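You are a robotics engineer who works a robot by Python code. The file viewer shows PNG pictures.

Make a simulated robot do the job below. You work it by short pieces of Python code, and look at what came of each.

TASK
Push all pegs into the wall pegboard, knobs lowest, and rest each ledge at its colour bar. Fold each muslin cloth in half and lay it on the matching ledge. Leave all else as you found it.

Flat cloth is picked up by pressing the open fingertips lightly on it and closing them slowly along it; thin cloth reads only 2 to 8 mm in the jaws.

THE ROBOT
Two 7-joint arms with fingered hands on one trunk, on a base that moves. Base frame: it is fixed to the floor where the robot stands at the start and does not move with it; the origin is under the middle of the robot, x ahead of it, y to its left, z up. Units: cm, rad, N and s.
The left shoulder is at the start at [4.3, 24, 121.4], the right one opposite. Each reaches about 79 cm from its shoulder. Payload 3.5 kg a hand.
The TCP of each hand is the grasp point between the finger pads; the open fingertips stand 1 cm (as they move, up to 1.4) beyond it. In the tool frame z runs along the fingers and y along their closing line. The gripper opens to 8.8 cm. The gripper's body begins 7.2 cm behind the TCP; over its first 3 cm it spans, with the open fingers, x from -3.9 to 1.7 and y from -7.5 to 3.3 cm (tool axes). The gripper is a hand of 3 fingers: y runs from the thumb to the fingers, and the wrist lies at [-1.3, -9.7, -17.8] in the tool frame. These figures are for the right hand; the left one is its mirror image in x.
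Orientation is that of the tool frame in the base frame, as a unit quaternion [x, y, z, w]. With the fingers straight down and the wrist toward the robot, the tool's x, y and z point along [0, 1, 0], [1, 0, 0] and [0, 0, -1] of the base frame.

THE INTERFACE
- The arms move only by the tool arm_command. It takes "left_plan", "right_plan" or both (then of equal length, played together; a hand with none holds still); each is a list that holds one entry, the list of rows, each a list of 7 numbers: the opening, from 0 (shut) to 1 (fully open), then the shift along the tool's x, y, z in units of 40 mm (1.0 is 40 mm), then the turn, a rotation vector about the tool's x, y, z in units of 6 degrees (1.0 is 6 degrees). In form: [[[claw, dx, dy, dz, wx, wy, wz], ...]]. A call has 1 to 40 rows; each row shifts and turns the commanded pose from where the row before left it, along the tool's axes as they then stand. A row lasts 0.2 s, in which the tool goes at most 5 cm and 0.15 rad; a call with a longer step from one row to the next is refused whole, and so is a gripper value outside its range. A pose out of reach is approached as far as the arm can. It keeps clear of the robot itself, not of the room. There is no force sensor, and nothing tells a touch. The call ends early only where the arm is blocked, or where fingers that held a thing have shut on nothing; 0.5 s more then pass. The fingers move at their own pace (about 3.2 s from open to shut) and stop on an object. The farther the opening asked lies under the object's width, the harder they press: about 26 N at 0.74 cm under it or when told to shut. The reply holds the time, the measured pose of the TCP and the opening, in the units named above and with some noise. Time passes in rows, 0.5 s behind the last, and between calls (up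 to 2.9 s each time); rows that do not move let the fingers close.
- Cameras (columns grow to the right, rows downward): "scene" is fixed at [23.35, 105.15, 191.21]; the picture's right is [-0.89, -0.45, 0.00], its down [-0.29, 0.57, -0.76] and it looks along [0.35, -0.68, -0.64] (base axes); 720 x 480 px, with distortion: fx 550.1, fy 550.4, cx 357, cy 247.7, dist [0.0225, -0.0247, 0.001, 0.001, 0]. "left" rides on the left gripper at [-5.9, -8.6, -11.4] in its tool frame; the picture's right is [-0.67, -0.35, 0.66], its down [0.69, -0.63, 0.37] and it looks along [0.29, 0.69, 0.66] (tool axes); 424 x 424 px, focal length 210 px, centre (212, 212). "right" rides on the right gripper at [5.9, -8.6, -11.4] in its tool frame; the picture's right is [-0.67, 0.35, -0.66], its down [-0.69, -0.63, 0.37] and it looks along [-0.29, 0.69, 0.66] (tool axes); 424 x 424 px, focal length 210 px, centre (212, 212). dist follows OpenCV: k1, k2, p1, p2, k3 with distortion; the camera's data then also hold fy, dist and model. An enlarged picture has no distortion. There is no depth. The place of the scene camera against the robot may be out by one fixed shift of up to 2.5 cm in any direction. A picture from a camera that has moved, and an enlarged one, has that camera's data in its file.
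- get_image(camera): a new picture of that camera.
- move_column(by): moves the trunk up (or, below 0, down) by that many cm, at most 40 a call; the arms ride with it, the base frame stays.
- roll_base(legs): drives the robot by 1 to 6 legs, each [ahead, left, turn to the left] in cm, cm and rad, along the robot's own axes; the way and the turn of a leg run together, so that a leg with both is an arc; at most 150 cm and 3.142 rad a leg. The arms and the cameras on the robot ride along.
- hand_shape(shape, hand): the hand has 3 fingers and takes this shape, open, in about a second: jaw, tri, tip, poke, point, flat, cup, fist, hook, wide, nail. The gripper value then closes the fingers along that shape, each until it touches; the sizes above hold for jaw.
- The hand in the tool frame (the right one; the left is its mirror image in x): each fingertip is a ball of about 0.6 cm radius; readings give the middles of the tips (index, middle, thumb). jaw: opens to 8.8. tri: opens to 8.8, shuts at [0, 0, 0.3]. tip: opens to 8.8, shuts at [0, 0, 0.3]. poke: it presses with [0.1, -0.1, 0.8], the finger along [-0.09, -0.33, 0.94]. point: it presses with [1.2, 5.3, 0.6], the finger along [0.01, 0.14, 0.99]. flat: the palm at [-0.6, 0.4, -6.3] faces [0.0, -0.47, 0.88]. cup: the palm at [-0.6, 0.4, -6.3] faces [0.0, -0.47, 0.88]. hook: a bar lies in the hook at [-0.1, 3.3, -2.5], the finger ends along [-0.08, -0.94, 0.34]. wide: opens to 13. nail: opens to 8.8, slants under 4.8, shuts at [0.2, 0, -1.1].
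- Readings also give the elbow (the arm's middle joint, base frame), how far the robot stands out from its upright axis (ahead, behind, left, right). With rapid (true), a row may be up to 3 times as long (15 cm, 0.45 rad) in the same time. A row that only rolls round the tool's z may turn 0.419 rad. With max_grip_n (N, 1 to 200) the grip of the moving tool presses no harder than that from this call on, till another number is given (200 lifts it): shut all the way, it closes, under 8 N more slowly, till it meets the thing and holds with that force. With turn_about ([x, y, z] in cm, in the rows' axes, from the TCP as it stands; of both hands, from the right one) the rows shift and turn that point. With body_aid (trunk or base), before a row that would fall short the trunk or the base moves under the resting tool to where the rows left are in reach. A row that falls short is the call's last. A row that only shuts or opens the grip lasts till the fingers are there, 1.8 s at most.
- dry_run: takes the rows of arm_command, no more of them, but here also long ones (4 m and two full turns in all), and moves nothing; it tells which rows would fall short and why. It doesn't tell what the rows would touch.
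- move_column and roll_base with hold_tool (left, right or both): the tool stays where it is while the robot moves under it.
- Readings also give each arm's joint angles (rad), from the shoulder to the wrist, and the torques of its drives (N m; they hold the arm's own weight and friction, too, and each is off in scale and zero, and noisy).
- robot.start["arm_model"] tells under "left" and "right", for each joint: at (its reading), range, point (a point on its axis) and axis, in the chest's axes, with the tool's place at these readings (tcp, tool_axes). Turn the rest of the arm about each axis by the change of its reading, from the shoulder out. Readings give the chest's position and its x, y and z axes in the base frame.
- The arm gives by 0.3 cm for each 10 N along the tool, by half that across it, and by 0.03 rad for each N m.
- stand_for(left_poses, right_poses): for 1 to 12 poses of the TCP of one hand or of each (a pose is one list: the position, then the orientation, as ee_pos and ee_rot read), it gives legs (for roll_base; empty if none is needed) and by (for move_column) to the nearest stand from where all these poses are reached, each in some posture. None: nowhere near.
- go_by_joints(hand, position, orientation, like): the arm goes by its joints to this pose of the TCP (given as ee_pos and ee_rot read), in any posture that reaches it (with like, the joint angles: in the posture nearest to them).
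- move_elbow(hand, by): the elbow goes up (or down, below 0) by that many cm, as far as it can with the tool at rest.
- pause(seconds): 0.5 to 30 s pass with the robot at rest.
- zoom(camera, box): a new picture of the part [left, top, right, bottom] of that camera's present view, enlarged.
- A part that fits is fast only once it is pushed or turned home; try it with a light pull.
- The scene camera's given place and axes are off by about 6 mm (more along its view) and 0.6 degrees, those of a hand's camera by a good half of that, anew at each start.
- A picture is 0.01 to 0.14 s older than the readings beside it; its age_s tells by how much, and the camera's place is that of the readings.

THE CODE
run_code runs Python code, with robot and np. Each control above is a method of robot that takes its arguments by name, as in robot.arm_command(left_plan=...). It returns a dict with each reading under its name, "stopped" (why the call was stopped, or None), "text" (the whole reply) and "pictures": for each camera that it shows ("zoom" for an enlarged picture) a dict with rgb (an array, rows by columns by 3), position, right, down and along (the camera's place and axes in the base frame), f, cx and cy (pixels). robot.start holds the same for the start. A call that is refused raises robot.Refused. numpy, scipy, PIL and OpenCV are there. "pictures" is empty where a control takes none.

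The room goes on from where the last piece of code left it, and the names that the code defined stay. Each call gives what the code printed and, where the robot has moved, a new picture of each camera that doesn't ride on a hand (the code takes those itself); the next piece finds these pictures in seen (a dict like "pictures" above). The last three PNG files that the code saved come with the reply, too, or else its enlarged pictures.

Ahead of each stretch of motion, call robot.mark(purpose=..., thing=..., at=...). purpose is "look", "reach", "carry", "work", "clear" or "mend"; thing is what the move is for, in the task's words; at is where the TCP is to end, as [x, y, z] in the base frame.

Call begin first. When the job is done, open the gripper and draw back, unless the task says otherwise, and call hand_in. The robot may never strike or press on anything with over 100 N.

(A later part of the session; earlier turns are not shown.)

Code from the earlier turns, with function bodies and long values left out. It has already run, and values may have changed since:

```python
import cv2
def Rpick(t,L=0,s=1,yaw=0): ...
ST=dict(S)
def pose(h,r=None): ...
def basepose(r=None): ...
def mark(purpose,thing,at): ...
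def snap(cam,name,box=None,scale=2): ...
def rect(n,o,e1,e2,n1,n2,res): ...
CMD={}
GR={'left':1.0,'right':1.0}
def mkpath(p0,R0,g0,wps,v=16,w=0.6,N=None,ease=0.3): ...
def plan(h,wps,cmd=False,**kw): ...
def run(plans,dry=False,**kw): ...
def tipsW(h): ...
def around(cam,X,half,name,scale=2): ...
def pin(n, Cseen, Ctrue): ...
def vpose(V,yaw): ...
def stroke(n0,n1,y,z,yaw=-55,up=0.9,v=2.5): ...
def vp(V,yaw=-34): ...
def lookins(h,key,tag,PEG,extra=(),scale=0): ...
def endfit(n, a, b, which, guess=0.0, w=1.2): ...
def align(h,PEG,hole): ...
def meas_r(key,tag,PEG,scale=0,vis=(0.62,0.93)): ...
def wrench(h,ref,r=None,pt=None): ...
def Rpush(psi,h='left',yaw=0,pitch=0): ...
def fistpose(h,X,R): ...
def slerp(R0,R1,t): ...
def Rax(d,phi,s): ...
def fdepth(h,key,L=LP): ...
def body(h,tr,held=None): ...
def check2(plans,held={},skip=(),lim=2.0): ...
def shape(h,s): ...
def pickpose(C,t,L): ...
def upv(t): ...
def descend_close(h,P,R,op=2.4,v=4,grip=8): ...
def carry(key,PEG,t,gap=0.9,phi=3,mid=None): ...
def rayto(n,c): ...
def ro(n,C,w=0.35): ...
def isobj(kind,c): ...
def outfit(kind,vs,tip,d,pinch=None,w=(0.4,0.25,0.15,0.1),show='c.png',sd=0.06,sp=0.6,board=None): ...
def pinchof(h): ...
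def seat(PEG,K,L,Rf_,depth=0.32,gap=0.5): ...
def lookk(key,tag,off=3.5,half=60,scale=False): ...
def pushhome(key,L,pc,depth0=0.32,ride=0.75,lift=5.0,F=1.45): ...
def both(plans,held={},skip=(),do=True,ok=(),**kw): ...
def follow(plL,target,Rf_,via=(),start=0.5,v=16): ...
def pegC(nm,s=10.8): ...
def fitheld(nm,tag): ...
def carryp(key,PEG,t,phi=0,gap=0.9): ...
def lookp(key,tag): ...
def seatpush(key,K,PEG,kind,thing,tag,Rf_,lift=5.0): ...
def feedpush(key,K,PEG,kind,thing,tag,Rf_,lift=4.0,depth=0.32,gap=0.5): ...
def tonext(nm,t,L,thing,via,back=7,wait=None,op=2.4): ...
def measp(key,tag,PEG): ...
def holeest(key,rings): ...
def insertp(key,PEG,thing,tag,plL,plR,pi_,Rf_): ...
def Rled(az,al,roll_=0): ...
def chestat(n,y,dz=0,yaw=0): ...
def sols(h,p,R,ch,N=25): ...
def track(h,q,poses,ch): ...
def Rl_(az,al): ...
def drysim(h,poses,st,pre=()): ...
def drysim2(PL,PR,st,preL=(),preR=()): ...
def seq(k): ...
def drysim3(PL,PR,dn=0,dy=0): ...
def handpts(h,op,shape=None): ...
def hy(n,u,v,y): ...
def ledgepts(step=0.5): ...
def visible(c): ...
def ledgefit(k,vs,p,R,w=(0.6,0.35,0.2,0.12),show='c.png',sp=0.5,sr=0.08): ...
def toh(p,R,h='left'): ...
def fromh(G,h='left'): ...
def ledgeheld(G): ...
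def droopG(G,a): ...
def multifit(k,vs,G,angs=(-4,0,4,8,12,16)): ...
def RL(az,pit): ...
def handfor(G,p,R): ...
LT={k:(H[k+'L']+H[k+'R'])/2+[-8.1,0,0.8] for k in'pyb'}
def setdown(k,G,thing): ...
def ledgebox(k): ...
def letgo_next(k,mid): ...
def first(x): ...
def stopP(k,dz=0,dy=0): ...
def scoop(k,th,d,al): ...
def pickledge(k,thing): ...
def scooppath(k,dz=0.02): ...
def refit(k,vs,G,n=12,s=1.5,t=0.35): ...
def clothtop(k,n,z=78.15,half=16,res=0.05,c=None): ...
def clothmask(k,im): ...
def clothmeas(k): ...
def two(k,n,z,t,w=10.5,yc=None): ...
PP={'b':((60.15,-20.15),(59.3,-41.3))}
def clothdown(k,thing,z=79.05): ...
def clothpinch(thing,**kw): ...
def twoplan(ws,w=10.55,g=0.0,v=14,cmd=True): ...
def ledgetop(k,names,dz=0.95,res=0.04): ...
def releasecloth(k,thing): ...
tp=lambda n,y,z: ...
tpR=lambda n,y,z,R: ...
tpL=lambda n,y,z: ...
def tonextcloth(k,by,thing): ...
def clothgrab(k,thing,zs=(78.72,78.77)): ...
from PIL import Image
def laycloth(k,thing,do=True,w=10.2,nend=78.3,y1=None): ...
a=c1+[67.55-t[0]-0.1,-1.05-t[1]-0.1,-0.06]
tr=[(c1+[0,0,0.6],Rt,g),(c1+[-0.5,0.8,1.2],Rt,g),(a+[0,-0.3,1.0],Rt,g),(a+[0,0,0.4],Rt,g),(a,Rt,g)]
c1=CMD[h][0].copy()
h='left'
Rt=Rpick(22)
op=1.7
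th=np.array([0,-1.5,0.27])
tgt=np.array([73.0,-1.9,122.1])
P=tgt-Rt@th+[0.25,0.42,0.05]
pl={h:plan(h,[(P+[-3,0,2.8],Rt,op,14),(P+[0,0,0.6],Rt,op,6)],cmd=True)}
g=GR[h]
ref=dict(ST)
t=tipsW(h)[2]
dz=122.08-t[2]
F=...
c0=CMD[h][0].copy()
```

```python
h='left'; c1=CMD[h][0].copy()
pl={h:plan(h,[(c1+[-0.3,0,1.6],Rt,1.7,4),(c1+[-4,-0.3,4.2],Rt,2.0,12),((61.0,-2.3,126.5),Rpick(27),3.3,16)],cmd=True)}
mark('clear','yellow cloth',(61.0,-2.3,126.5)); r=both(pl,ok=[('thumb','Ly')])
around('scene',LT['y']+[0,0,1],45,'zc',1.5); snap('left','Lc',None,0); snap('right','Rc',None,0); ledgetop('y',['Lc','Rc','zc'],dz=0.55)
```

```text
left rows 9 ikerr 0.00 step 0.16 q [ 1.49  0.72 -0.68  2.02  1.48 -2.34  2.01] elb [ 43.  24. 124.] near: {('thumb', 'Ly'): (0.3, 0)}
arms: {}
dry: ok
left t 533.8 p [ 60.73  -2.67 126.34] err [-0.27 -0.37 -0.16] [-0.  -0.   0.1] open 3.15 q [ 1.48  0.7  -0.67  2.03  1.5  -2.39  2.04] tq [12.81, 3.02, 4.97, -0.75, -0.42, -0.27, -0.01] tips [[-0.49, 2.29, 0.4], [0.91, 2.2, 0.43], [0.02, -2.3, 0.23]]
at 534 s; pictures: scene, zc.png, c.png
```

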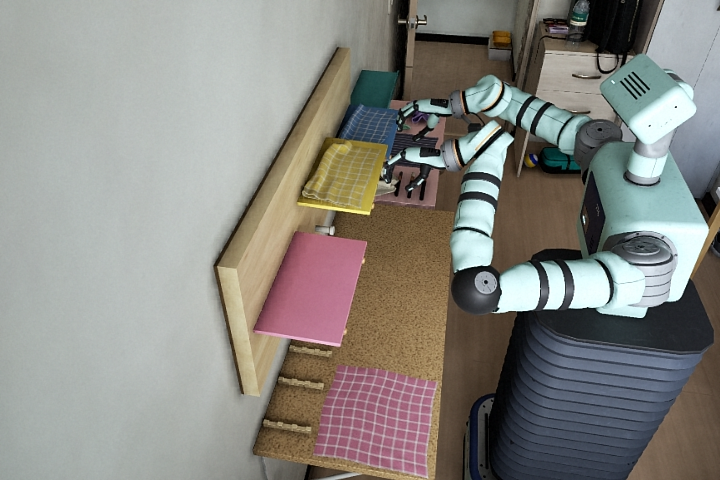

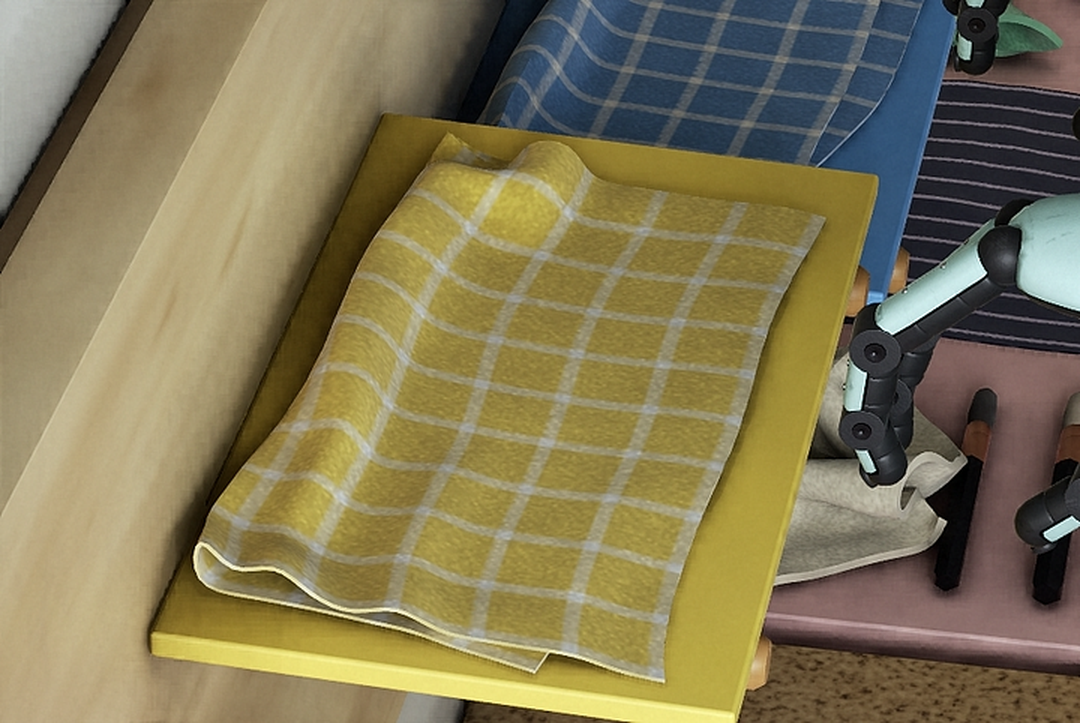

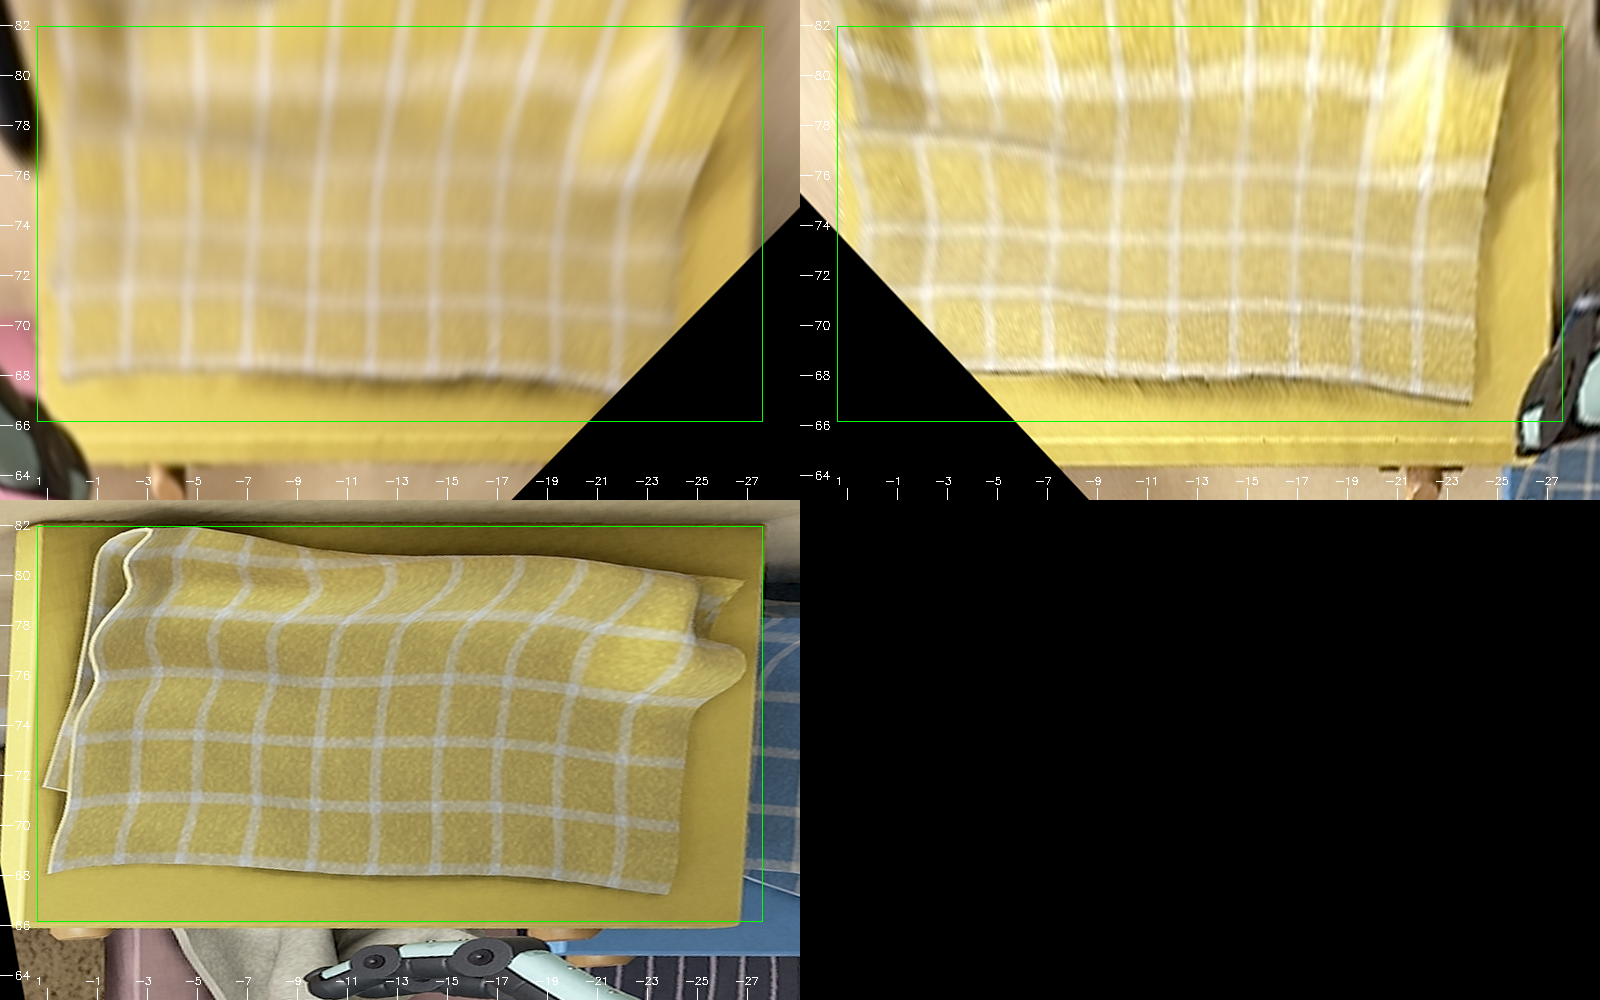

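```python
OP=3.1
im,f=clothmeas('p'); Image.fromarray(im).resize((1280,1280),Image.BICUBIC).save('top0.png')
tonextcloth('p',20,'pink cloth')
snap('left','Lc'); snap('right','Rc'); print(basepose())
```

```text
left rows 13 ikerr 0.00 step 0.10 q [ 0.87  0.74 -1.05  1.86  0.85 -1.57  1.72] elb [ 36.  29. 107.] near: {}
right rows 13 ikerr 0.00 step 0.10 q [ 0.97  0.67 -1.16  1.81  0.87 -1.61  1.85] elb [ 38. -46. 108.] near: {}
arms: {}
dry: ok
left t 537.3 p [59.52  2.36 87.81] err [-0.28 -0.27 -0.19] [0.2 0.  0. ] open 3.03 q [ 0.85  0.73 -1.04  1.87  0.84 -1.59  1.73] tq [10.99, 3.18, 5.35, 3.14, -0.36, -0.11, 0.01] tips [[-0.47, 2.09, 0.45], [0.9, 2.08, 0.42], [-0.04, -2.27, 0.25]]
right t 537.3 p [ 59.78 -18.68  87.99] err [-0.02 -0.21 -0.01] [ 0.2 -0.1 -0. ] open 2.92 q [ 0.96  0.68 -1.15  1.83  0.87 -1.61  1.84] tq [11.92, 3.05, 4.76, 2.39, -0.32, -0.08, 0.1] tips [[0.48, 2.29, 0.42], [-0.96, 2.11, 0.42], [-0.01, -2.25, 0.36]]
roll None [ 9.778 19.214 -0.001] t 539.8
[59.99  31.391 87.79 ] [60.181 10.341 88.01 ]
(np.float64(9.777515988282119), np.float64(19.21394236222456), np.float64(-0.0008898261228881821))
at 540 s; pictures: scene, top0.png, Lc.png, Rc.png
```

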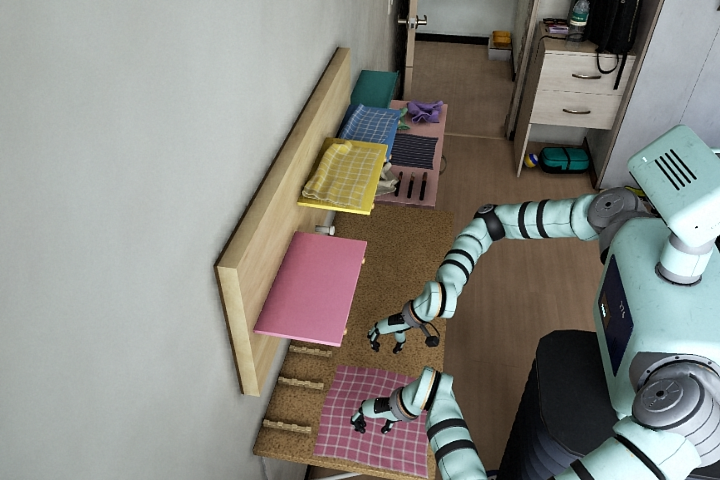

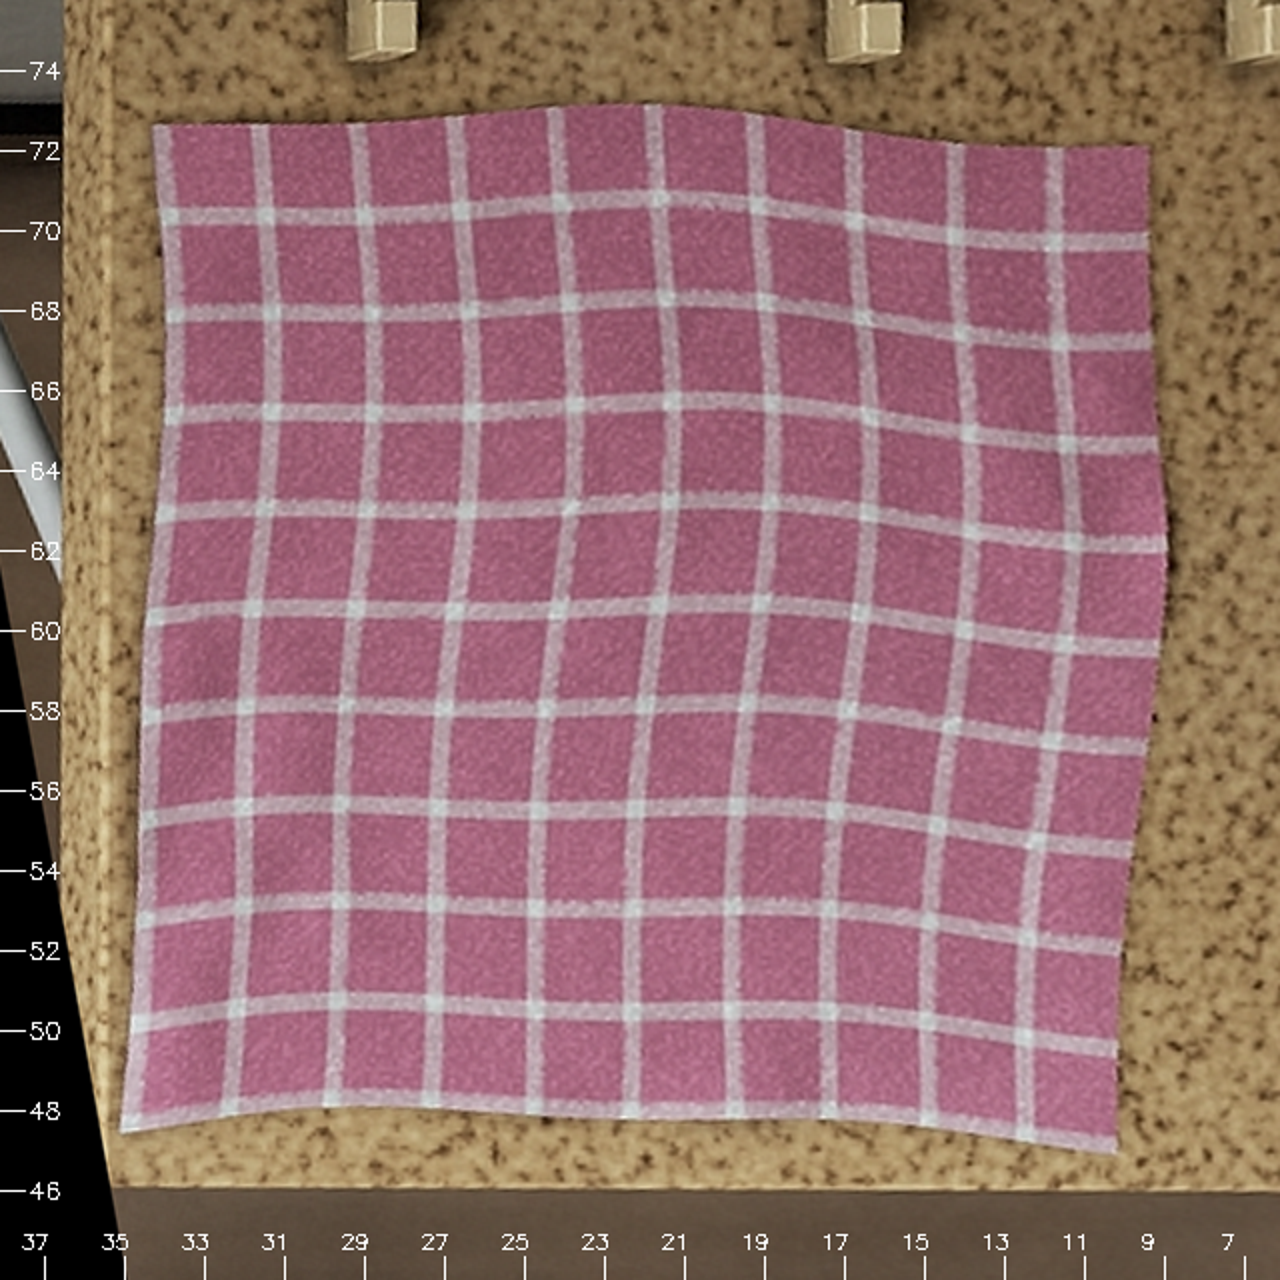

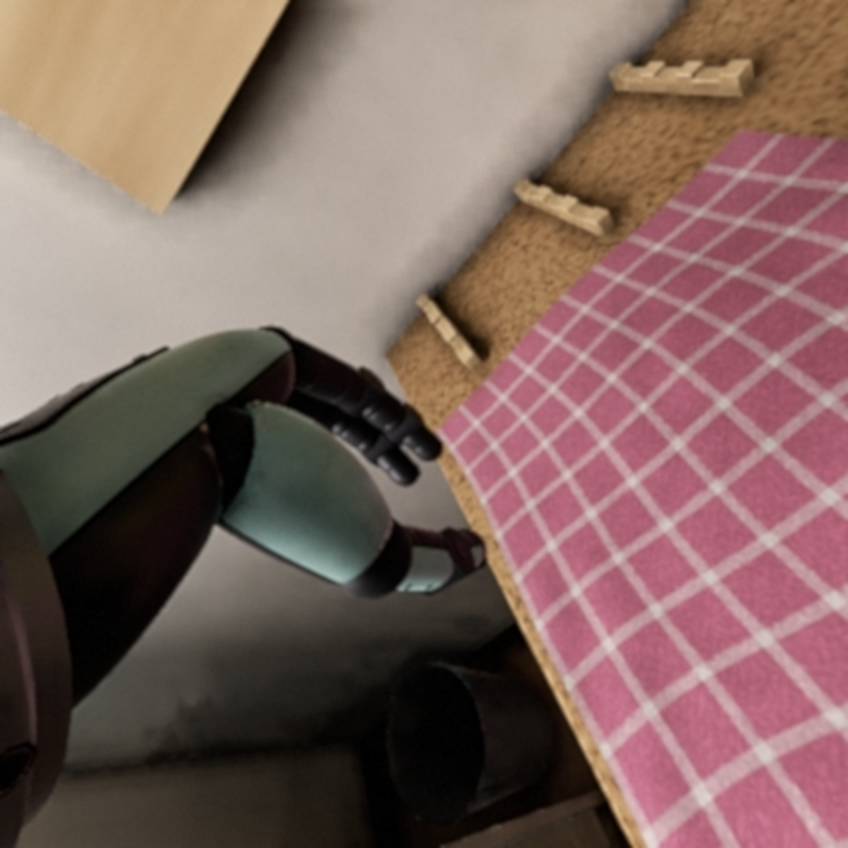

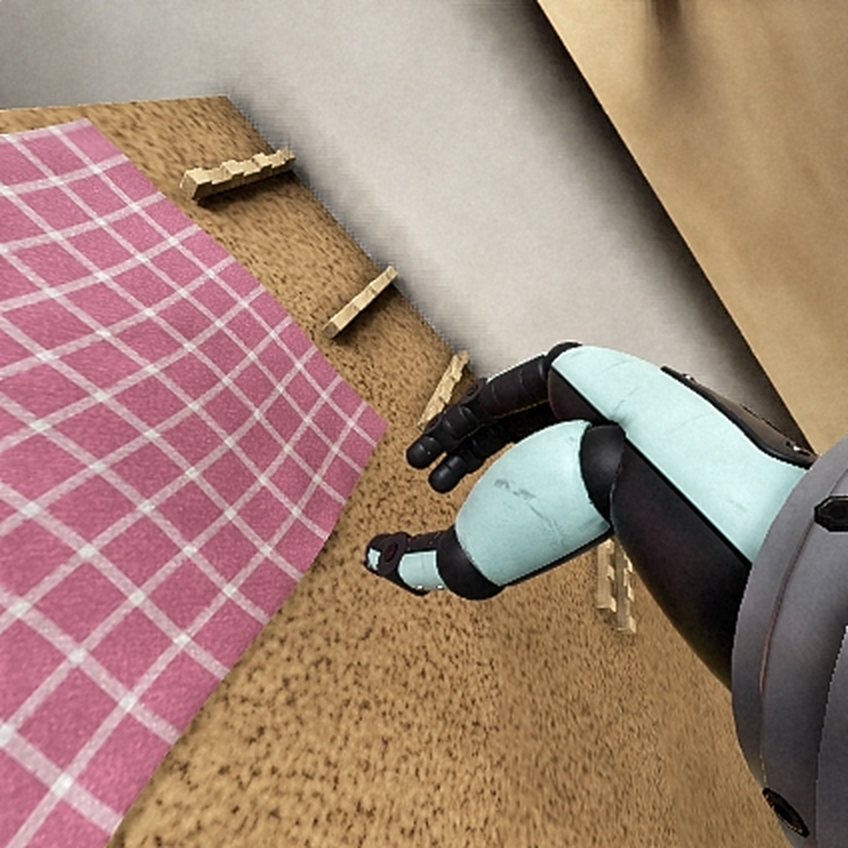

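```python
PP['p']=((60.15,32.2),(59.35,11.35)); RCs={'left':Rpick(0.5,0,1,-1.5),'right':Rpick(0.5,0,1,-1.5)}
pls={}
for h,P,e in zip(('left','right'),PP['p'],([0.2,0.2],[0.0,0.15])):
    p0,R0_=pose(h); Q=np.array(P)+e*np.array([0,0]); pls[h]=(p0,R0_,mkpath(p0,R0_,GR[h],[((*Q,82.5),RCs[h],OP,9),((*Q,79.7),RCs[h],OP,5)],N=7))
mark('reach','pink cloth',(*PP['p'][0],79)); r=both(pls)
def gridview(name,c,z=78.1,res=0.02,half=6):
    im=rect(name,(c[0]+half,c[1]+half,z),(0,-1,0),(-1,0,0),int(2*half/res),int(2*half/res),res).copy()
    for x in range(int(c[0]-half)+1,int(c[0]+half)+1): v=int((c[0]+half-x)/res); cv2.line(im,(0,v),(12,v),(255,255,255),1); cv2.putText(im,str(x),(14,v+4),0,0.4,(255,255,255))
    for h in('left','right'):
        for t in tipsW(h): cv2.circle(im,(int((c[1]+half-t[1])/res),int((c[0]+half-t[0])/res)),4,(0,255,0),-1)
    return im
snap('left','Lc',None,0); snap('right','Rc',None,0)
Image.fromarray(np.hstack([gridview('Lc',PP['p'][0]),gridview('Rc',PP['p'][1])])).save('g.png'); print(tipsW('left'),tipsW('right'))
```

```text
left rows 7 ikerr 0.00 step 0.07 q [ 0.79  0.67 -1.13  1.65  0.68 -1.32  1.62] elb [ 35.  57. 104.] near: {('thumb', 'table'): (0.91, 6), ('idx', 'table'): (0.9, 6), ('mid', 'table'): (0.9, 6)}
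right rows 7 ikerr 0.00 step 0.04 q [ 0.88  0.56 -1.24  1.61  0.71 -1.44  1.82] elb [ 37. -15. 104.] near: {('thumb', 'table'): (0.91, 6), ('idx', 'table'): (0.9, 6), ('mid', 'table'): (0.9, 6)}
arms: {}
dry: ok
left t 541.7 p [60.12 32.1  79.72] err [-0.03 -0.1   0.02] [-0.1 -0.1  0.1] open 3.03 q [ 0.78  0.67 -1.11  1.66  0.68 -1.33  1.61] tq [10.61, 3.44, 5.16, 3.06, -0.31, -0.06, -0.01] tips [[-0.47, 2.09, 0.45], [0.9, 2.08, 0.42], [-0.04, -2.27, 0.25]]
right t 541.7 p [59.32 11.26 79.69] err [-0.03 -0.09 -0.01] [ 0.1 -0.2 -0.1] open 2.92 q [ 0.88  0.56 -1.24  1.62  0.7  -1.45  1.83] tq [11.6, 3.11, 4.36, 2.89, -0.27, -0.02, 0.12] tips [[0.48, 2.29, 0.42], [-0.96, 2.11, 0.42], [-0.01, -2.25, 0.36]]
[[62.206 31.581 79.294]
 [62.23  32.951 79.322]
 [57.857 32.12  79.445]] [[61.629 11.678 79.297]
 [61.409 10.244 79.293]
 [57.077 11.314 79.304]]
at 542 s; pictures: scene, g.png
```

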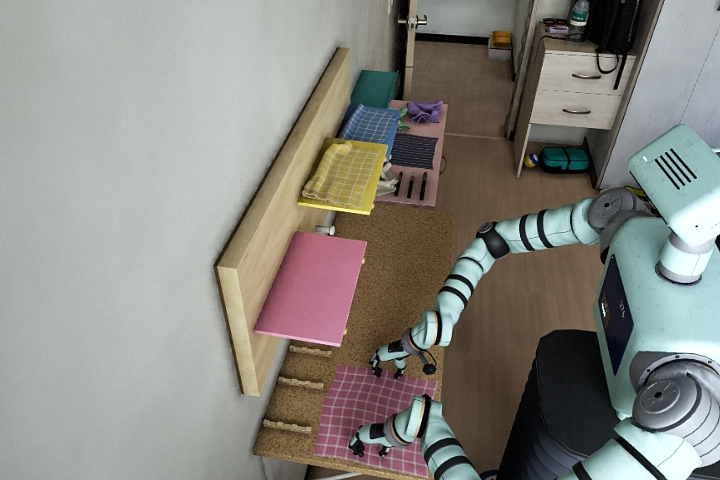

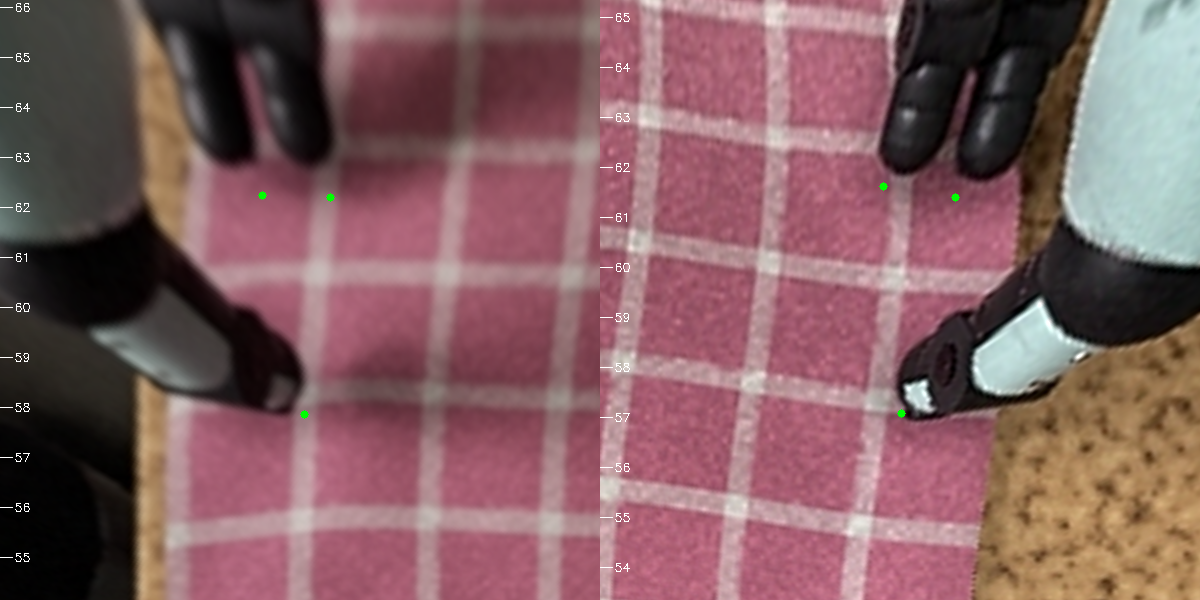

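```python
RCs={'left':Rpick(2.0,0,1,-1.5),'right':Rpick(1.0,0,1,-1.5)}
Q={'left':CMD['left'][0][:2]+[0.42,0.05],'right':CMD['right'][0][:2]+[0.2,0.1]}; zs_={'left':78.83,'right':78.88}
ref=dict(ST); H=('left','right')
run({h:(*CMD[h],[(np.array([*Q[h],zz]),RCs[h],GR[h]) for zz in(79.5,79.15,zs_[h])]) for h in H}); print('F',[wrench(h,ref)[0] for h in H]); print(tipsW('left'),tipsW('right'))
F=[wrench(h,ref)[0][2] for h in H]
if all(-6<f<-1.2 for f in F):
    mark('work','pink cloth',CMD['left'][0])
    run({h:(*CMD[h],[(CMD[h][0]+[0,0,u],RCs[h],0.0) for u in(0,-0.01,-0.02,-0.04,-0.05)]) for h in H},max_grip_n=6.5); print('F',[wrench(h,ref)[0] for h in H]); print(tipsW('left'),tipsW('right'))
around('left',(*PP['p'][0],79),80,'Lc',1.5); around('right',(*PP['p'][1],79),80,'Rc',1.5); around('scene',(60,22,78.5),60,'zs',1.5)
```

```text
left t 542.7 p [60.51 32.1  79.05] err [-0.06 -0.15  0.22] [ 0.2  0.  -0.1] open 3.07 q [ 0.77  0.65 -1.12  1.63  0.62 -1.3   1.61] tq [9.65, 2.45, 3.93, 2.17, -0.03, 0.05, -0.08] tips [[-0.47, 2.09, 0.45], [0.9, 2.08, 0.42], [0.08, -2.18, 0.19]]
right t 542.7 p [59.49 11.41 79.09] err [-0.06 -0.04  0.21] [ 0.2 -0.   0.1] open 2.96 q [ 0.88  0.55 -1.24  1.59  0.68 -1.42  1.82] tq [9.59, 2.97, 2.98, 1.04, 0.14, -0.05, -0.01] tips [[0.48, 2.29, 0.42], [-0.96, 2.11, 0.42], [-0.01, -2.25, 0.36]]
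F [array([ 1.1, -1. , -4.6]), array([ 1.2, -0.2, -6.5])]
[[62.601 31.574 78.671]
 [62.627 32.944 78.706]
 [58.341 32.242 78.785]] [[61.8   11.832 78.712]
 [61.585 10.397 78.704]
 [57.249 11.456 78.69 ]]
at 543 s; pictures: scene, Lc.png, Rc.png, zs.png
```

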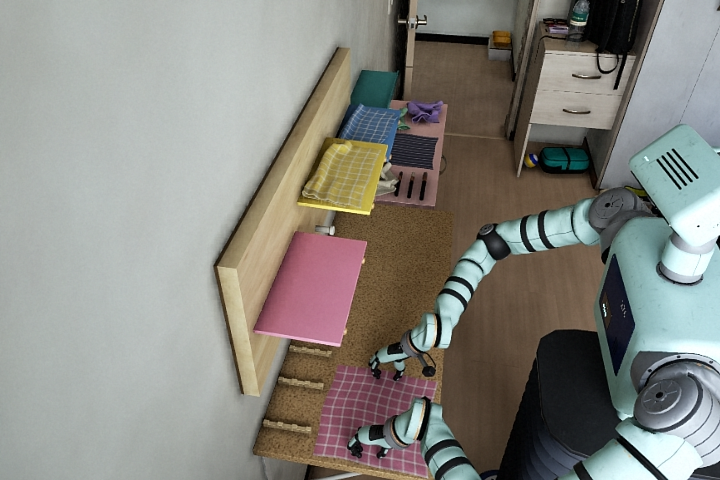

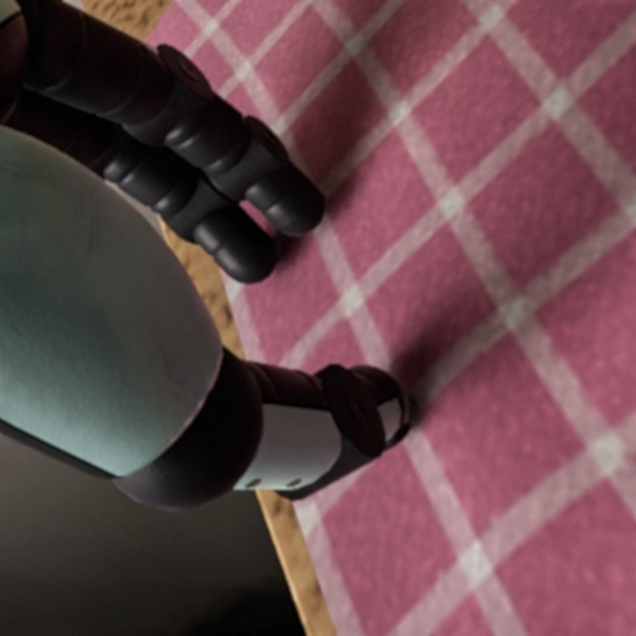

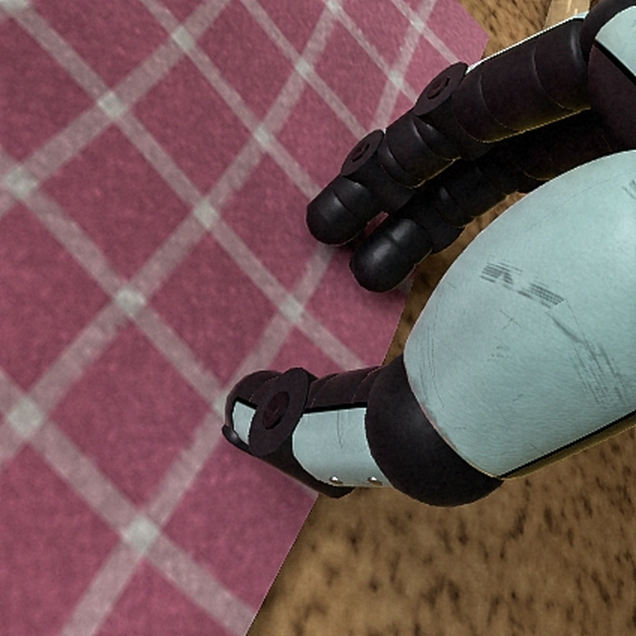

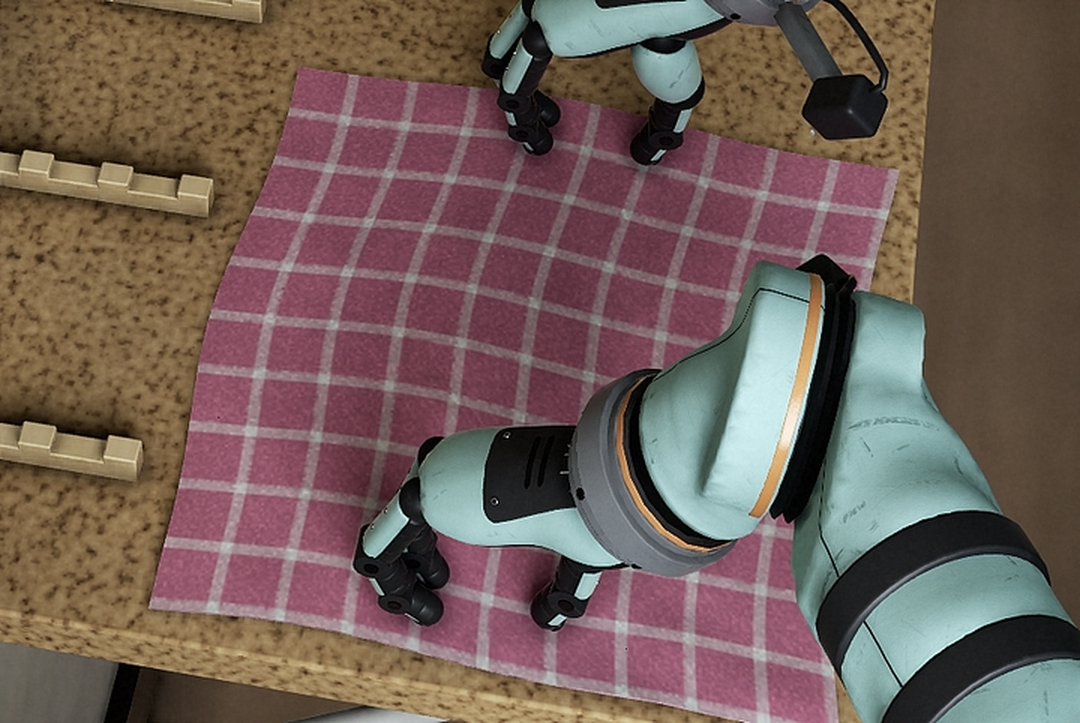

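```python
mark('work','pink cloth',CMD['left'][0]); e={'left':0.04,'right':0.09}
run({h:(*CMD[h],[(CMD[h][0]+[0,0,e[h]+u],RCs[h],0.0) for u in(0,-0.01,-0.02,-0.04,-0.05)]) for h in H},max_grip_n=6.5); print('F',[wrench(h,ref)[0] for h in H]); print(tipsW('left'),tipsW('right'))
around('left',(*PP['p'][0],79),80,'Lc',1.5); around('right',(*PP['p'][1],79),80,'Rc',1.5); around('scene',(60,22,78.5),60,'zs',1.5)
```

```text
left t 546.2 p [60.46 32.07 79.05] err [-0.11 -0.18  0.23] [0.1 0.  0.1] open 0.0 q [ 0.77  0.66 -1.12  1.63  0.62 -1.3   1.61] tq [9.86, 3.86, 4.63, 1.58, -0.51, -0.26, -0.07] tips [[-0.68, -0.27, 0.28], [0.91, -0.25, 0.26], [0.02, -0.68, 0.29]]
right t 546.2 p [59.47 11.4  79.11] err [-0.08 -0.05  0.19] [ 0.3 -0.1  0.1] open 0.11 q [ 0.88  0.55 -1.24  1.59  0.68 -1.42  1.83] tq [9.72, 3.03, 3.26, 1.92, -0.07, -0.13, 0.08] tips [[0.55, -0.06, 0.22], [-0.92, -0.01, 0.34], [-0.02, -1.2, 0.14]]
F [array([ 3.3,  0.5, -4.4]), array([ 0.7, -0.5, -4. ])]
[[60.183 31.401 78.76 ]
 [60.242 32.99  78.782]
 [59.791 32.111 78.737]] [[59.425 11.947 78.891]
 [59.441 10.477 78.766]
 [58.27  11.406 78.947]]
at 546 s; pictures: scene, Lc.png, Rc.png, zs.png
```

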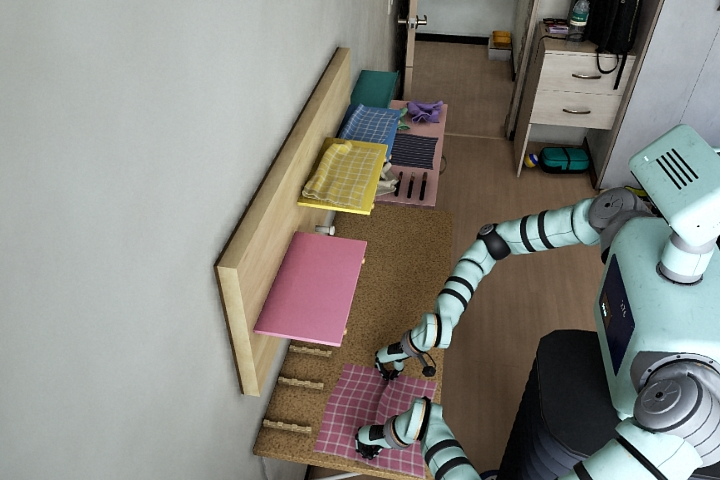

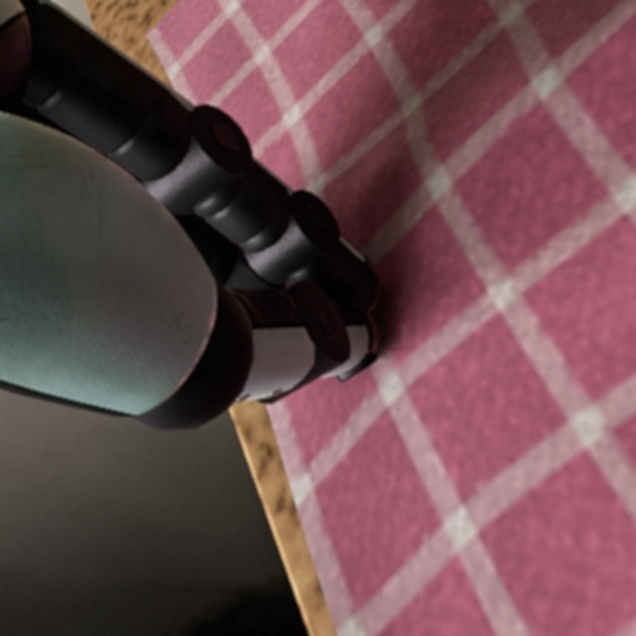

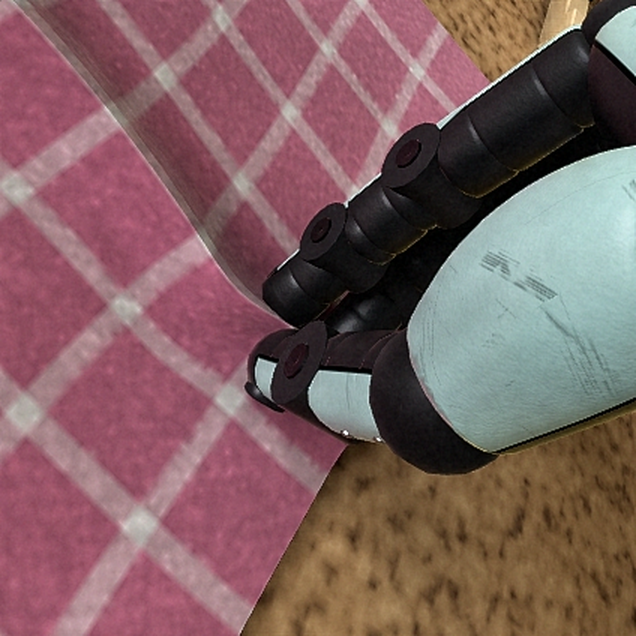

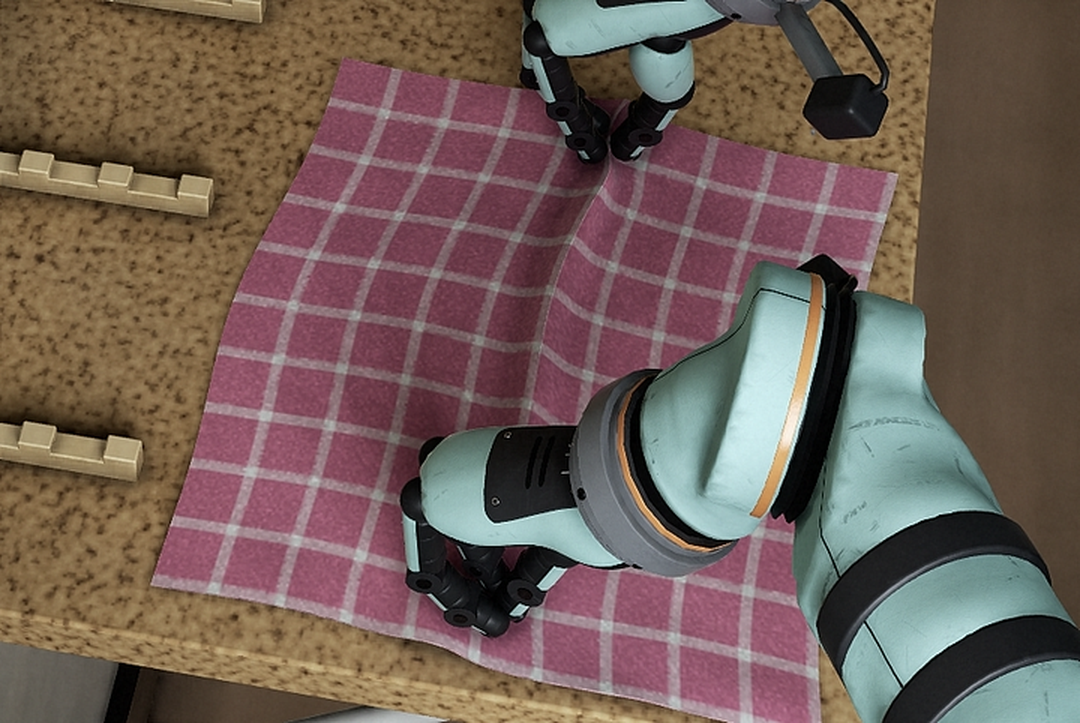

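```python
im,f=clothmeas('p'); Image.fromarray(im).resize((1280,1280),Image.BICUBIC).save('top.png'); snap('left','Lc'); around('scene',(60,31,78.5),30,'zs',1.2)
```

```text
at 546 s; pictures: top.png, Lc.png, zs.png
```

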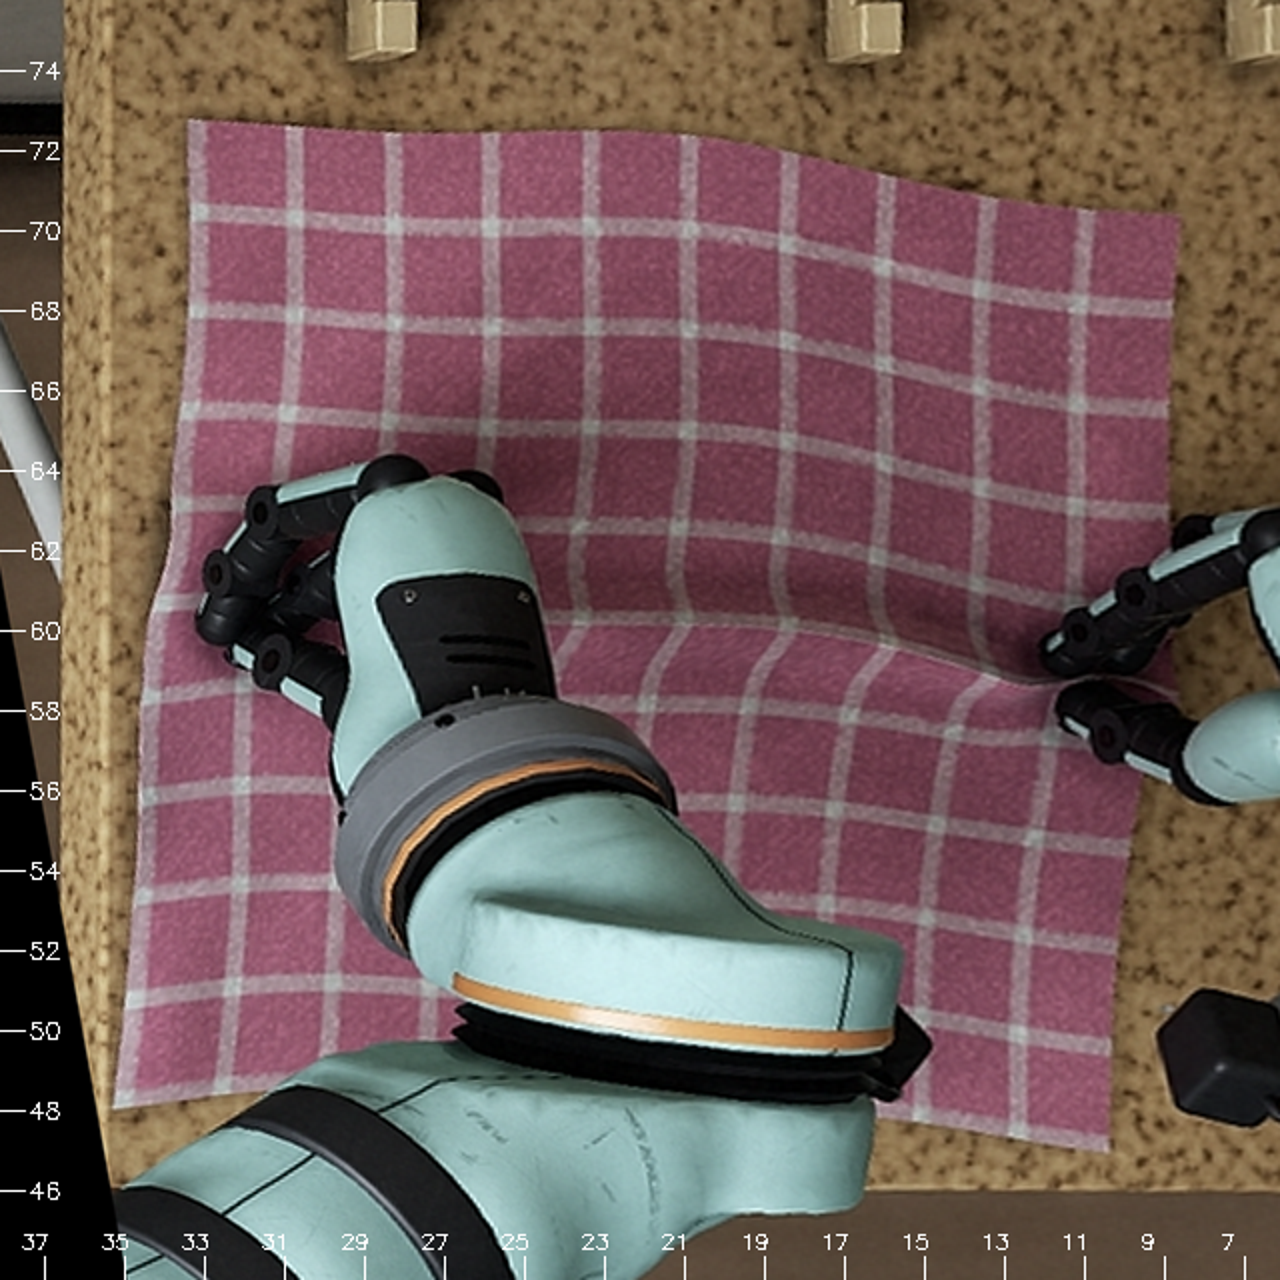

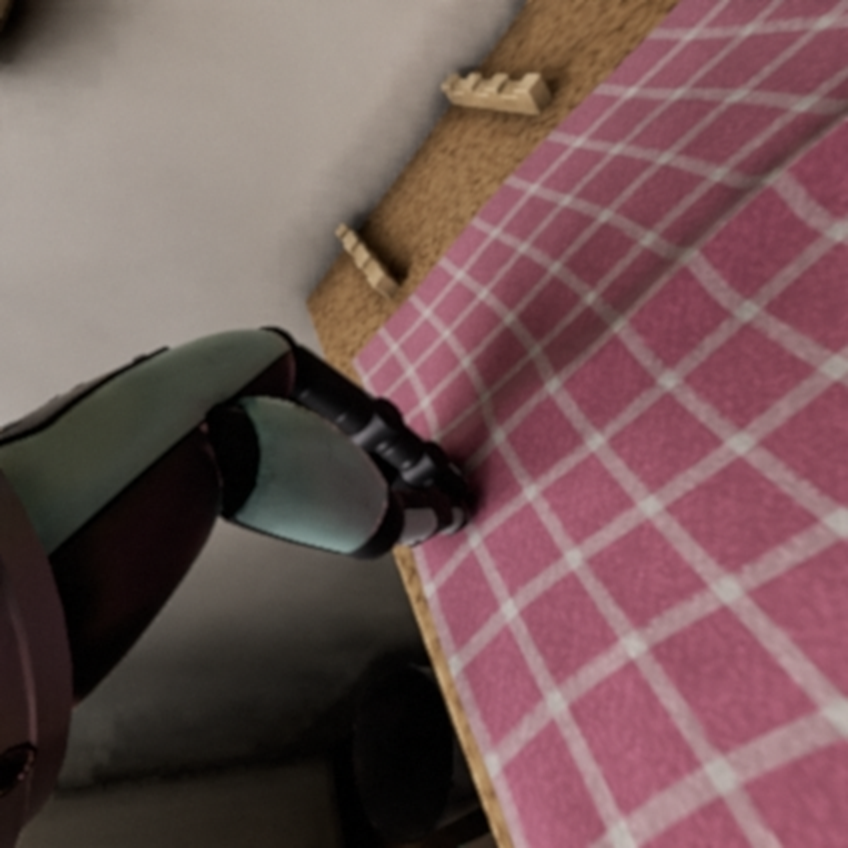

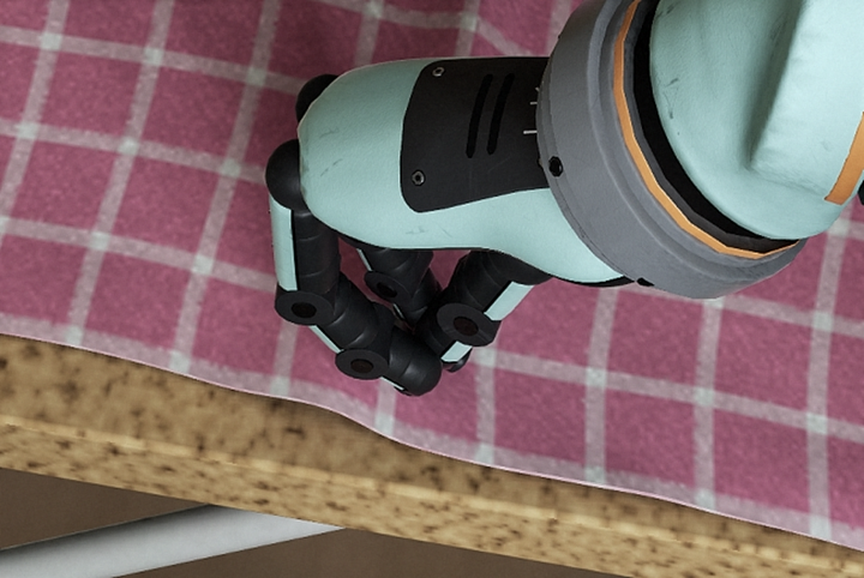

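```python
h='left'; mark('mend','pink cloth',(61.3,31.3,79.3)); R8=Rpick(8,0,1,-1.5); op=4.2; th=np.array([0,-2.75,0.27])
P=np.array([57.1,31.3,78.77])-R8@th+[0.08,0.15,0]; print(P)
c0=CMD[h][0].copy(); R0=CMD[h][1]
tr=[(c0+[0,0,0.7],R0,0.7/8.8)]
for i,s in enumerate(np.linspace(0,1,8)[1:]):
    p=c0+(P-c0)*s; p[2]=(80.3,80.6,80.7,80.7,80.6,80.4,80.1)[i]; tr.append((p,slerp(R0,R8,s),min(op,1.3+0.55*i)/8.8))
tr.append((P+[0,0,0.4],R8,op/8.8))
run({h:(*CMD[h],tr)},max_grip_n=10); refL=dict(ST); t=tipsW(h); print(t)
dz=78.66-t[2][2]; c0=CMD[h][0].copy(); g=op/8.8
run({h:(*CMD[h],[(c0+[0,0,dz*0.6],R8,g),(c0+[0,0,dz],R8,g)])}); F=wrench(h,refL)[0]; print('F',F,tipsW(h)[2])
if F[2]>-1.0:
    run({h:(*CMD[h],[(CMD[h][0]+[0,0,-0.08],R8,g)])}); F=wrench(h,refL)[0]; print('F',F,tipsW(h)[2])
c0=CMD[h][0].copy(); mark('work','pink cloth',c0+[1.6,0,0])
run({h:(*CMD[h],[(c0+np.array([1.6,0,0])*s,R8,g) for s in np.linspace(0,1,14)[1:]])}); print('F',wrench(h,refL)[0],tipsW(h))
around('scene',(60,31,78.5),34,'zs',1.2); around('left',(60.5,31,78.5),120,'Lc',1.5)
```

```text
[59.865 31.38  79.42 ]
left t 549.0 p [59.89 31.18 79.86] err [ 0.02 -0.2   0.04] [ 0.1 -0.   0. ] open 4.07 q [ 0.73  0.65 -1.13  1.7   0.47 -1.33  1.71] tq [10.43, 2.52, 4.82, 2.85, -0.34, -0.09, 0.0] tips [[-0.53, 2.67, 0.37], [0.9, 2.66, 0.31], [0.04, -2.86, 0.19]]
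[[62.566 30.584 79.866]
 [62.585 32.014 79.925]
 [57.082 31.296 79.273]]
left t 549.8 p [59.87 31.18 79.38] err [ 0.01 -0.2   0.17] [ 0.1 -0.   0. ] open 4.07 q [ 0.72  0.65 -1.13  1.69  0.46 -1.31  1.71] tq [9.01, 3.04, 3.88, 2.96, -0.08, -0.09, -0.02] tips [[-0.53, 2.67, 0.37], [0.9, 2.66, 0.31], [0.04, -2.86, 0.19]]
F [-1.5  0.4 -0.9] [57.069 31.289 78.793]
left t 550.2 p [59.91 31.17 79.38] err [ 0.05 -0.21  0.25] [-0.   0.1  0. ] open 4.11 q [ 0.72  0.65 -1.13  1.69  0.46 -1.31  1.71] tq [8.61, 3.05, 3.51, 2.65, 0.02, -0.08, -0.08] tips [[-0.53, 2.67, 0.37], [0.9, 2.66, 0.31], [0.04, -2.86, 0.19]]
F [-1.4  0.4 -2.2] [57.109 31.286 78.797]
left t 553.1 p [61.35 31.15 79.37] err [-0.11 -0.23  0.24] [0.  0.4 0. ] open 4.07 q [ 0.75  0.63 -1.13  1.62  0.48 -1.27  1.67] tq [9.68, 3.54, 3.99, 0.57, -0.45, -0.32, -0.09] tips [[-0.53, 2.67, 0.37], [0.9, 2.66, 0.31], [-0.09, -2.71, 0.29]]
F [ 5.   0.6 -6.4] [[64.031 30.556 79.357]
 [64.05  31.986 79.416]
 [58.701 31.133 78.723]]
at 553 s; pictures: scene, zs.png, Lc.png
```

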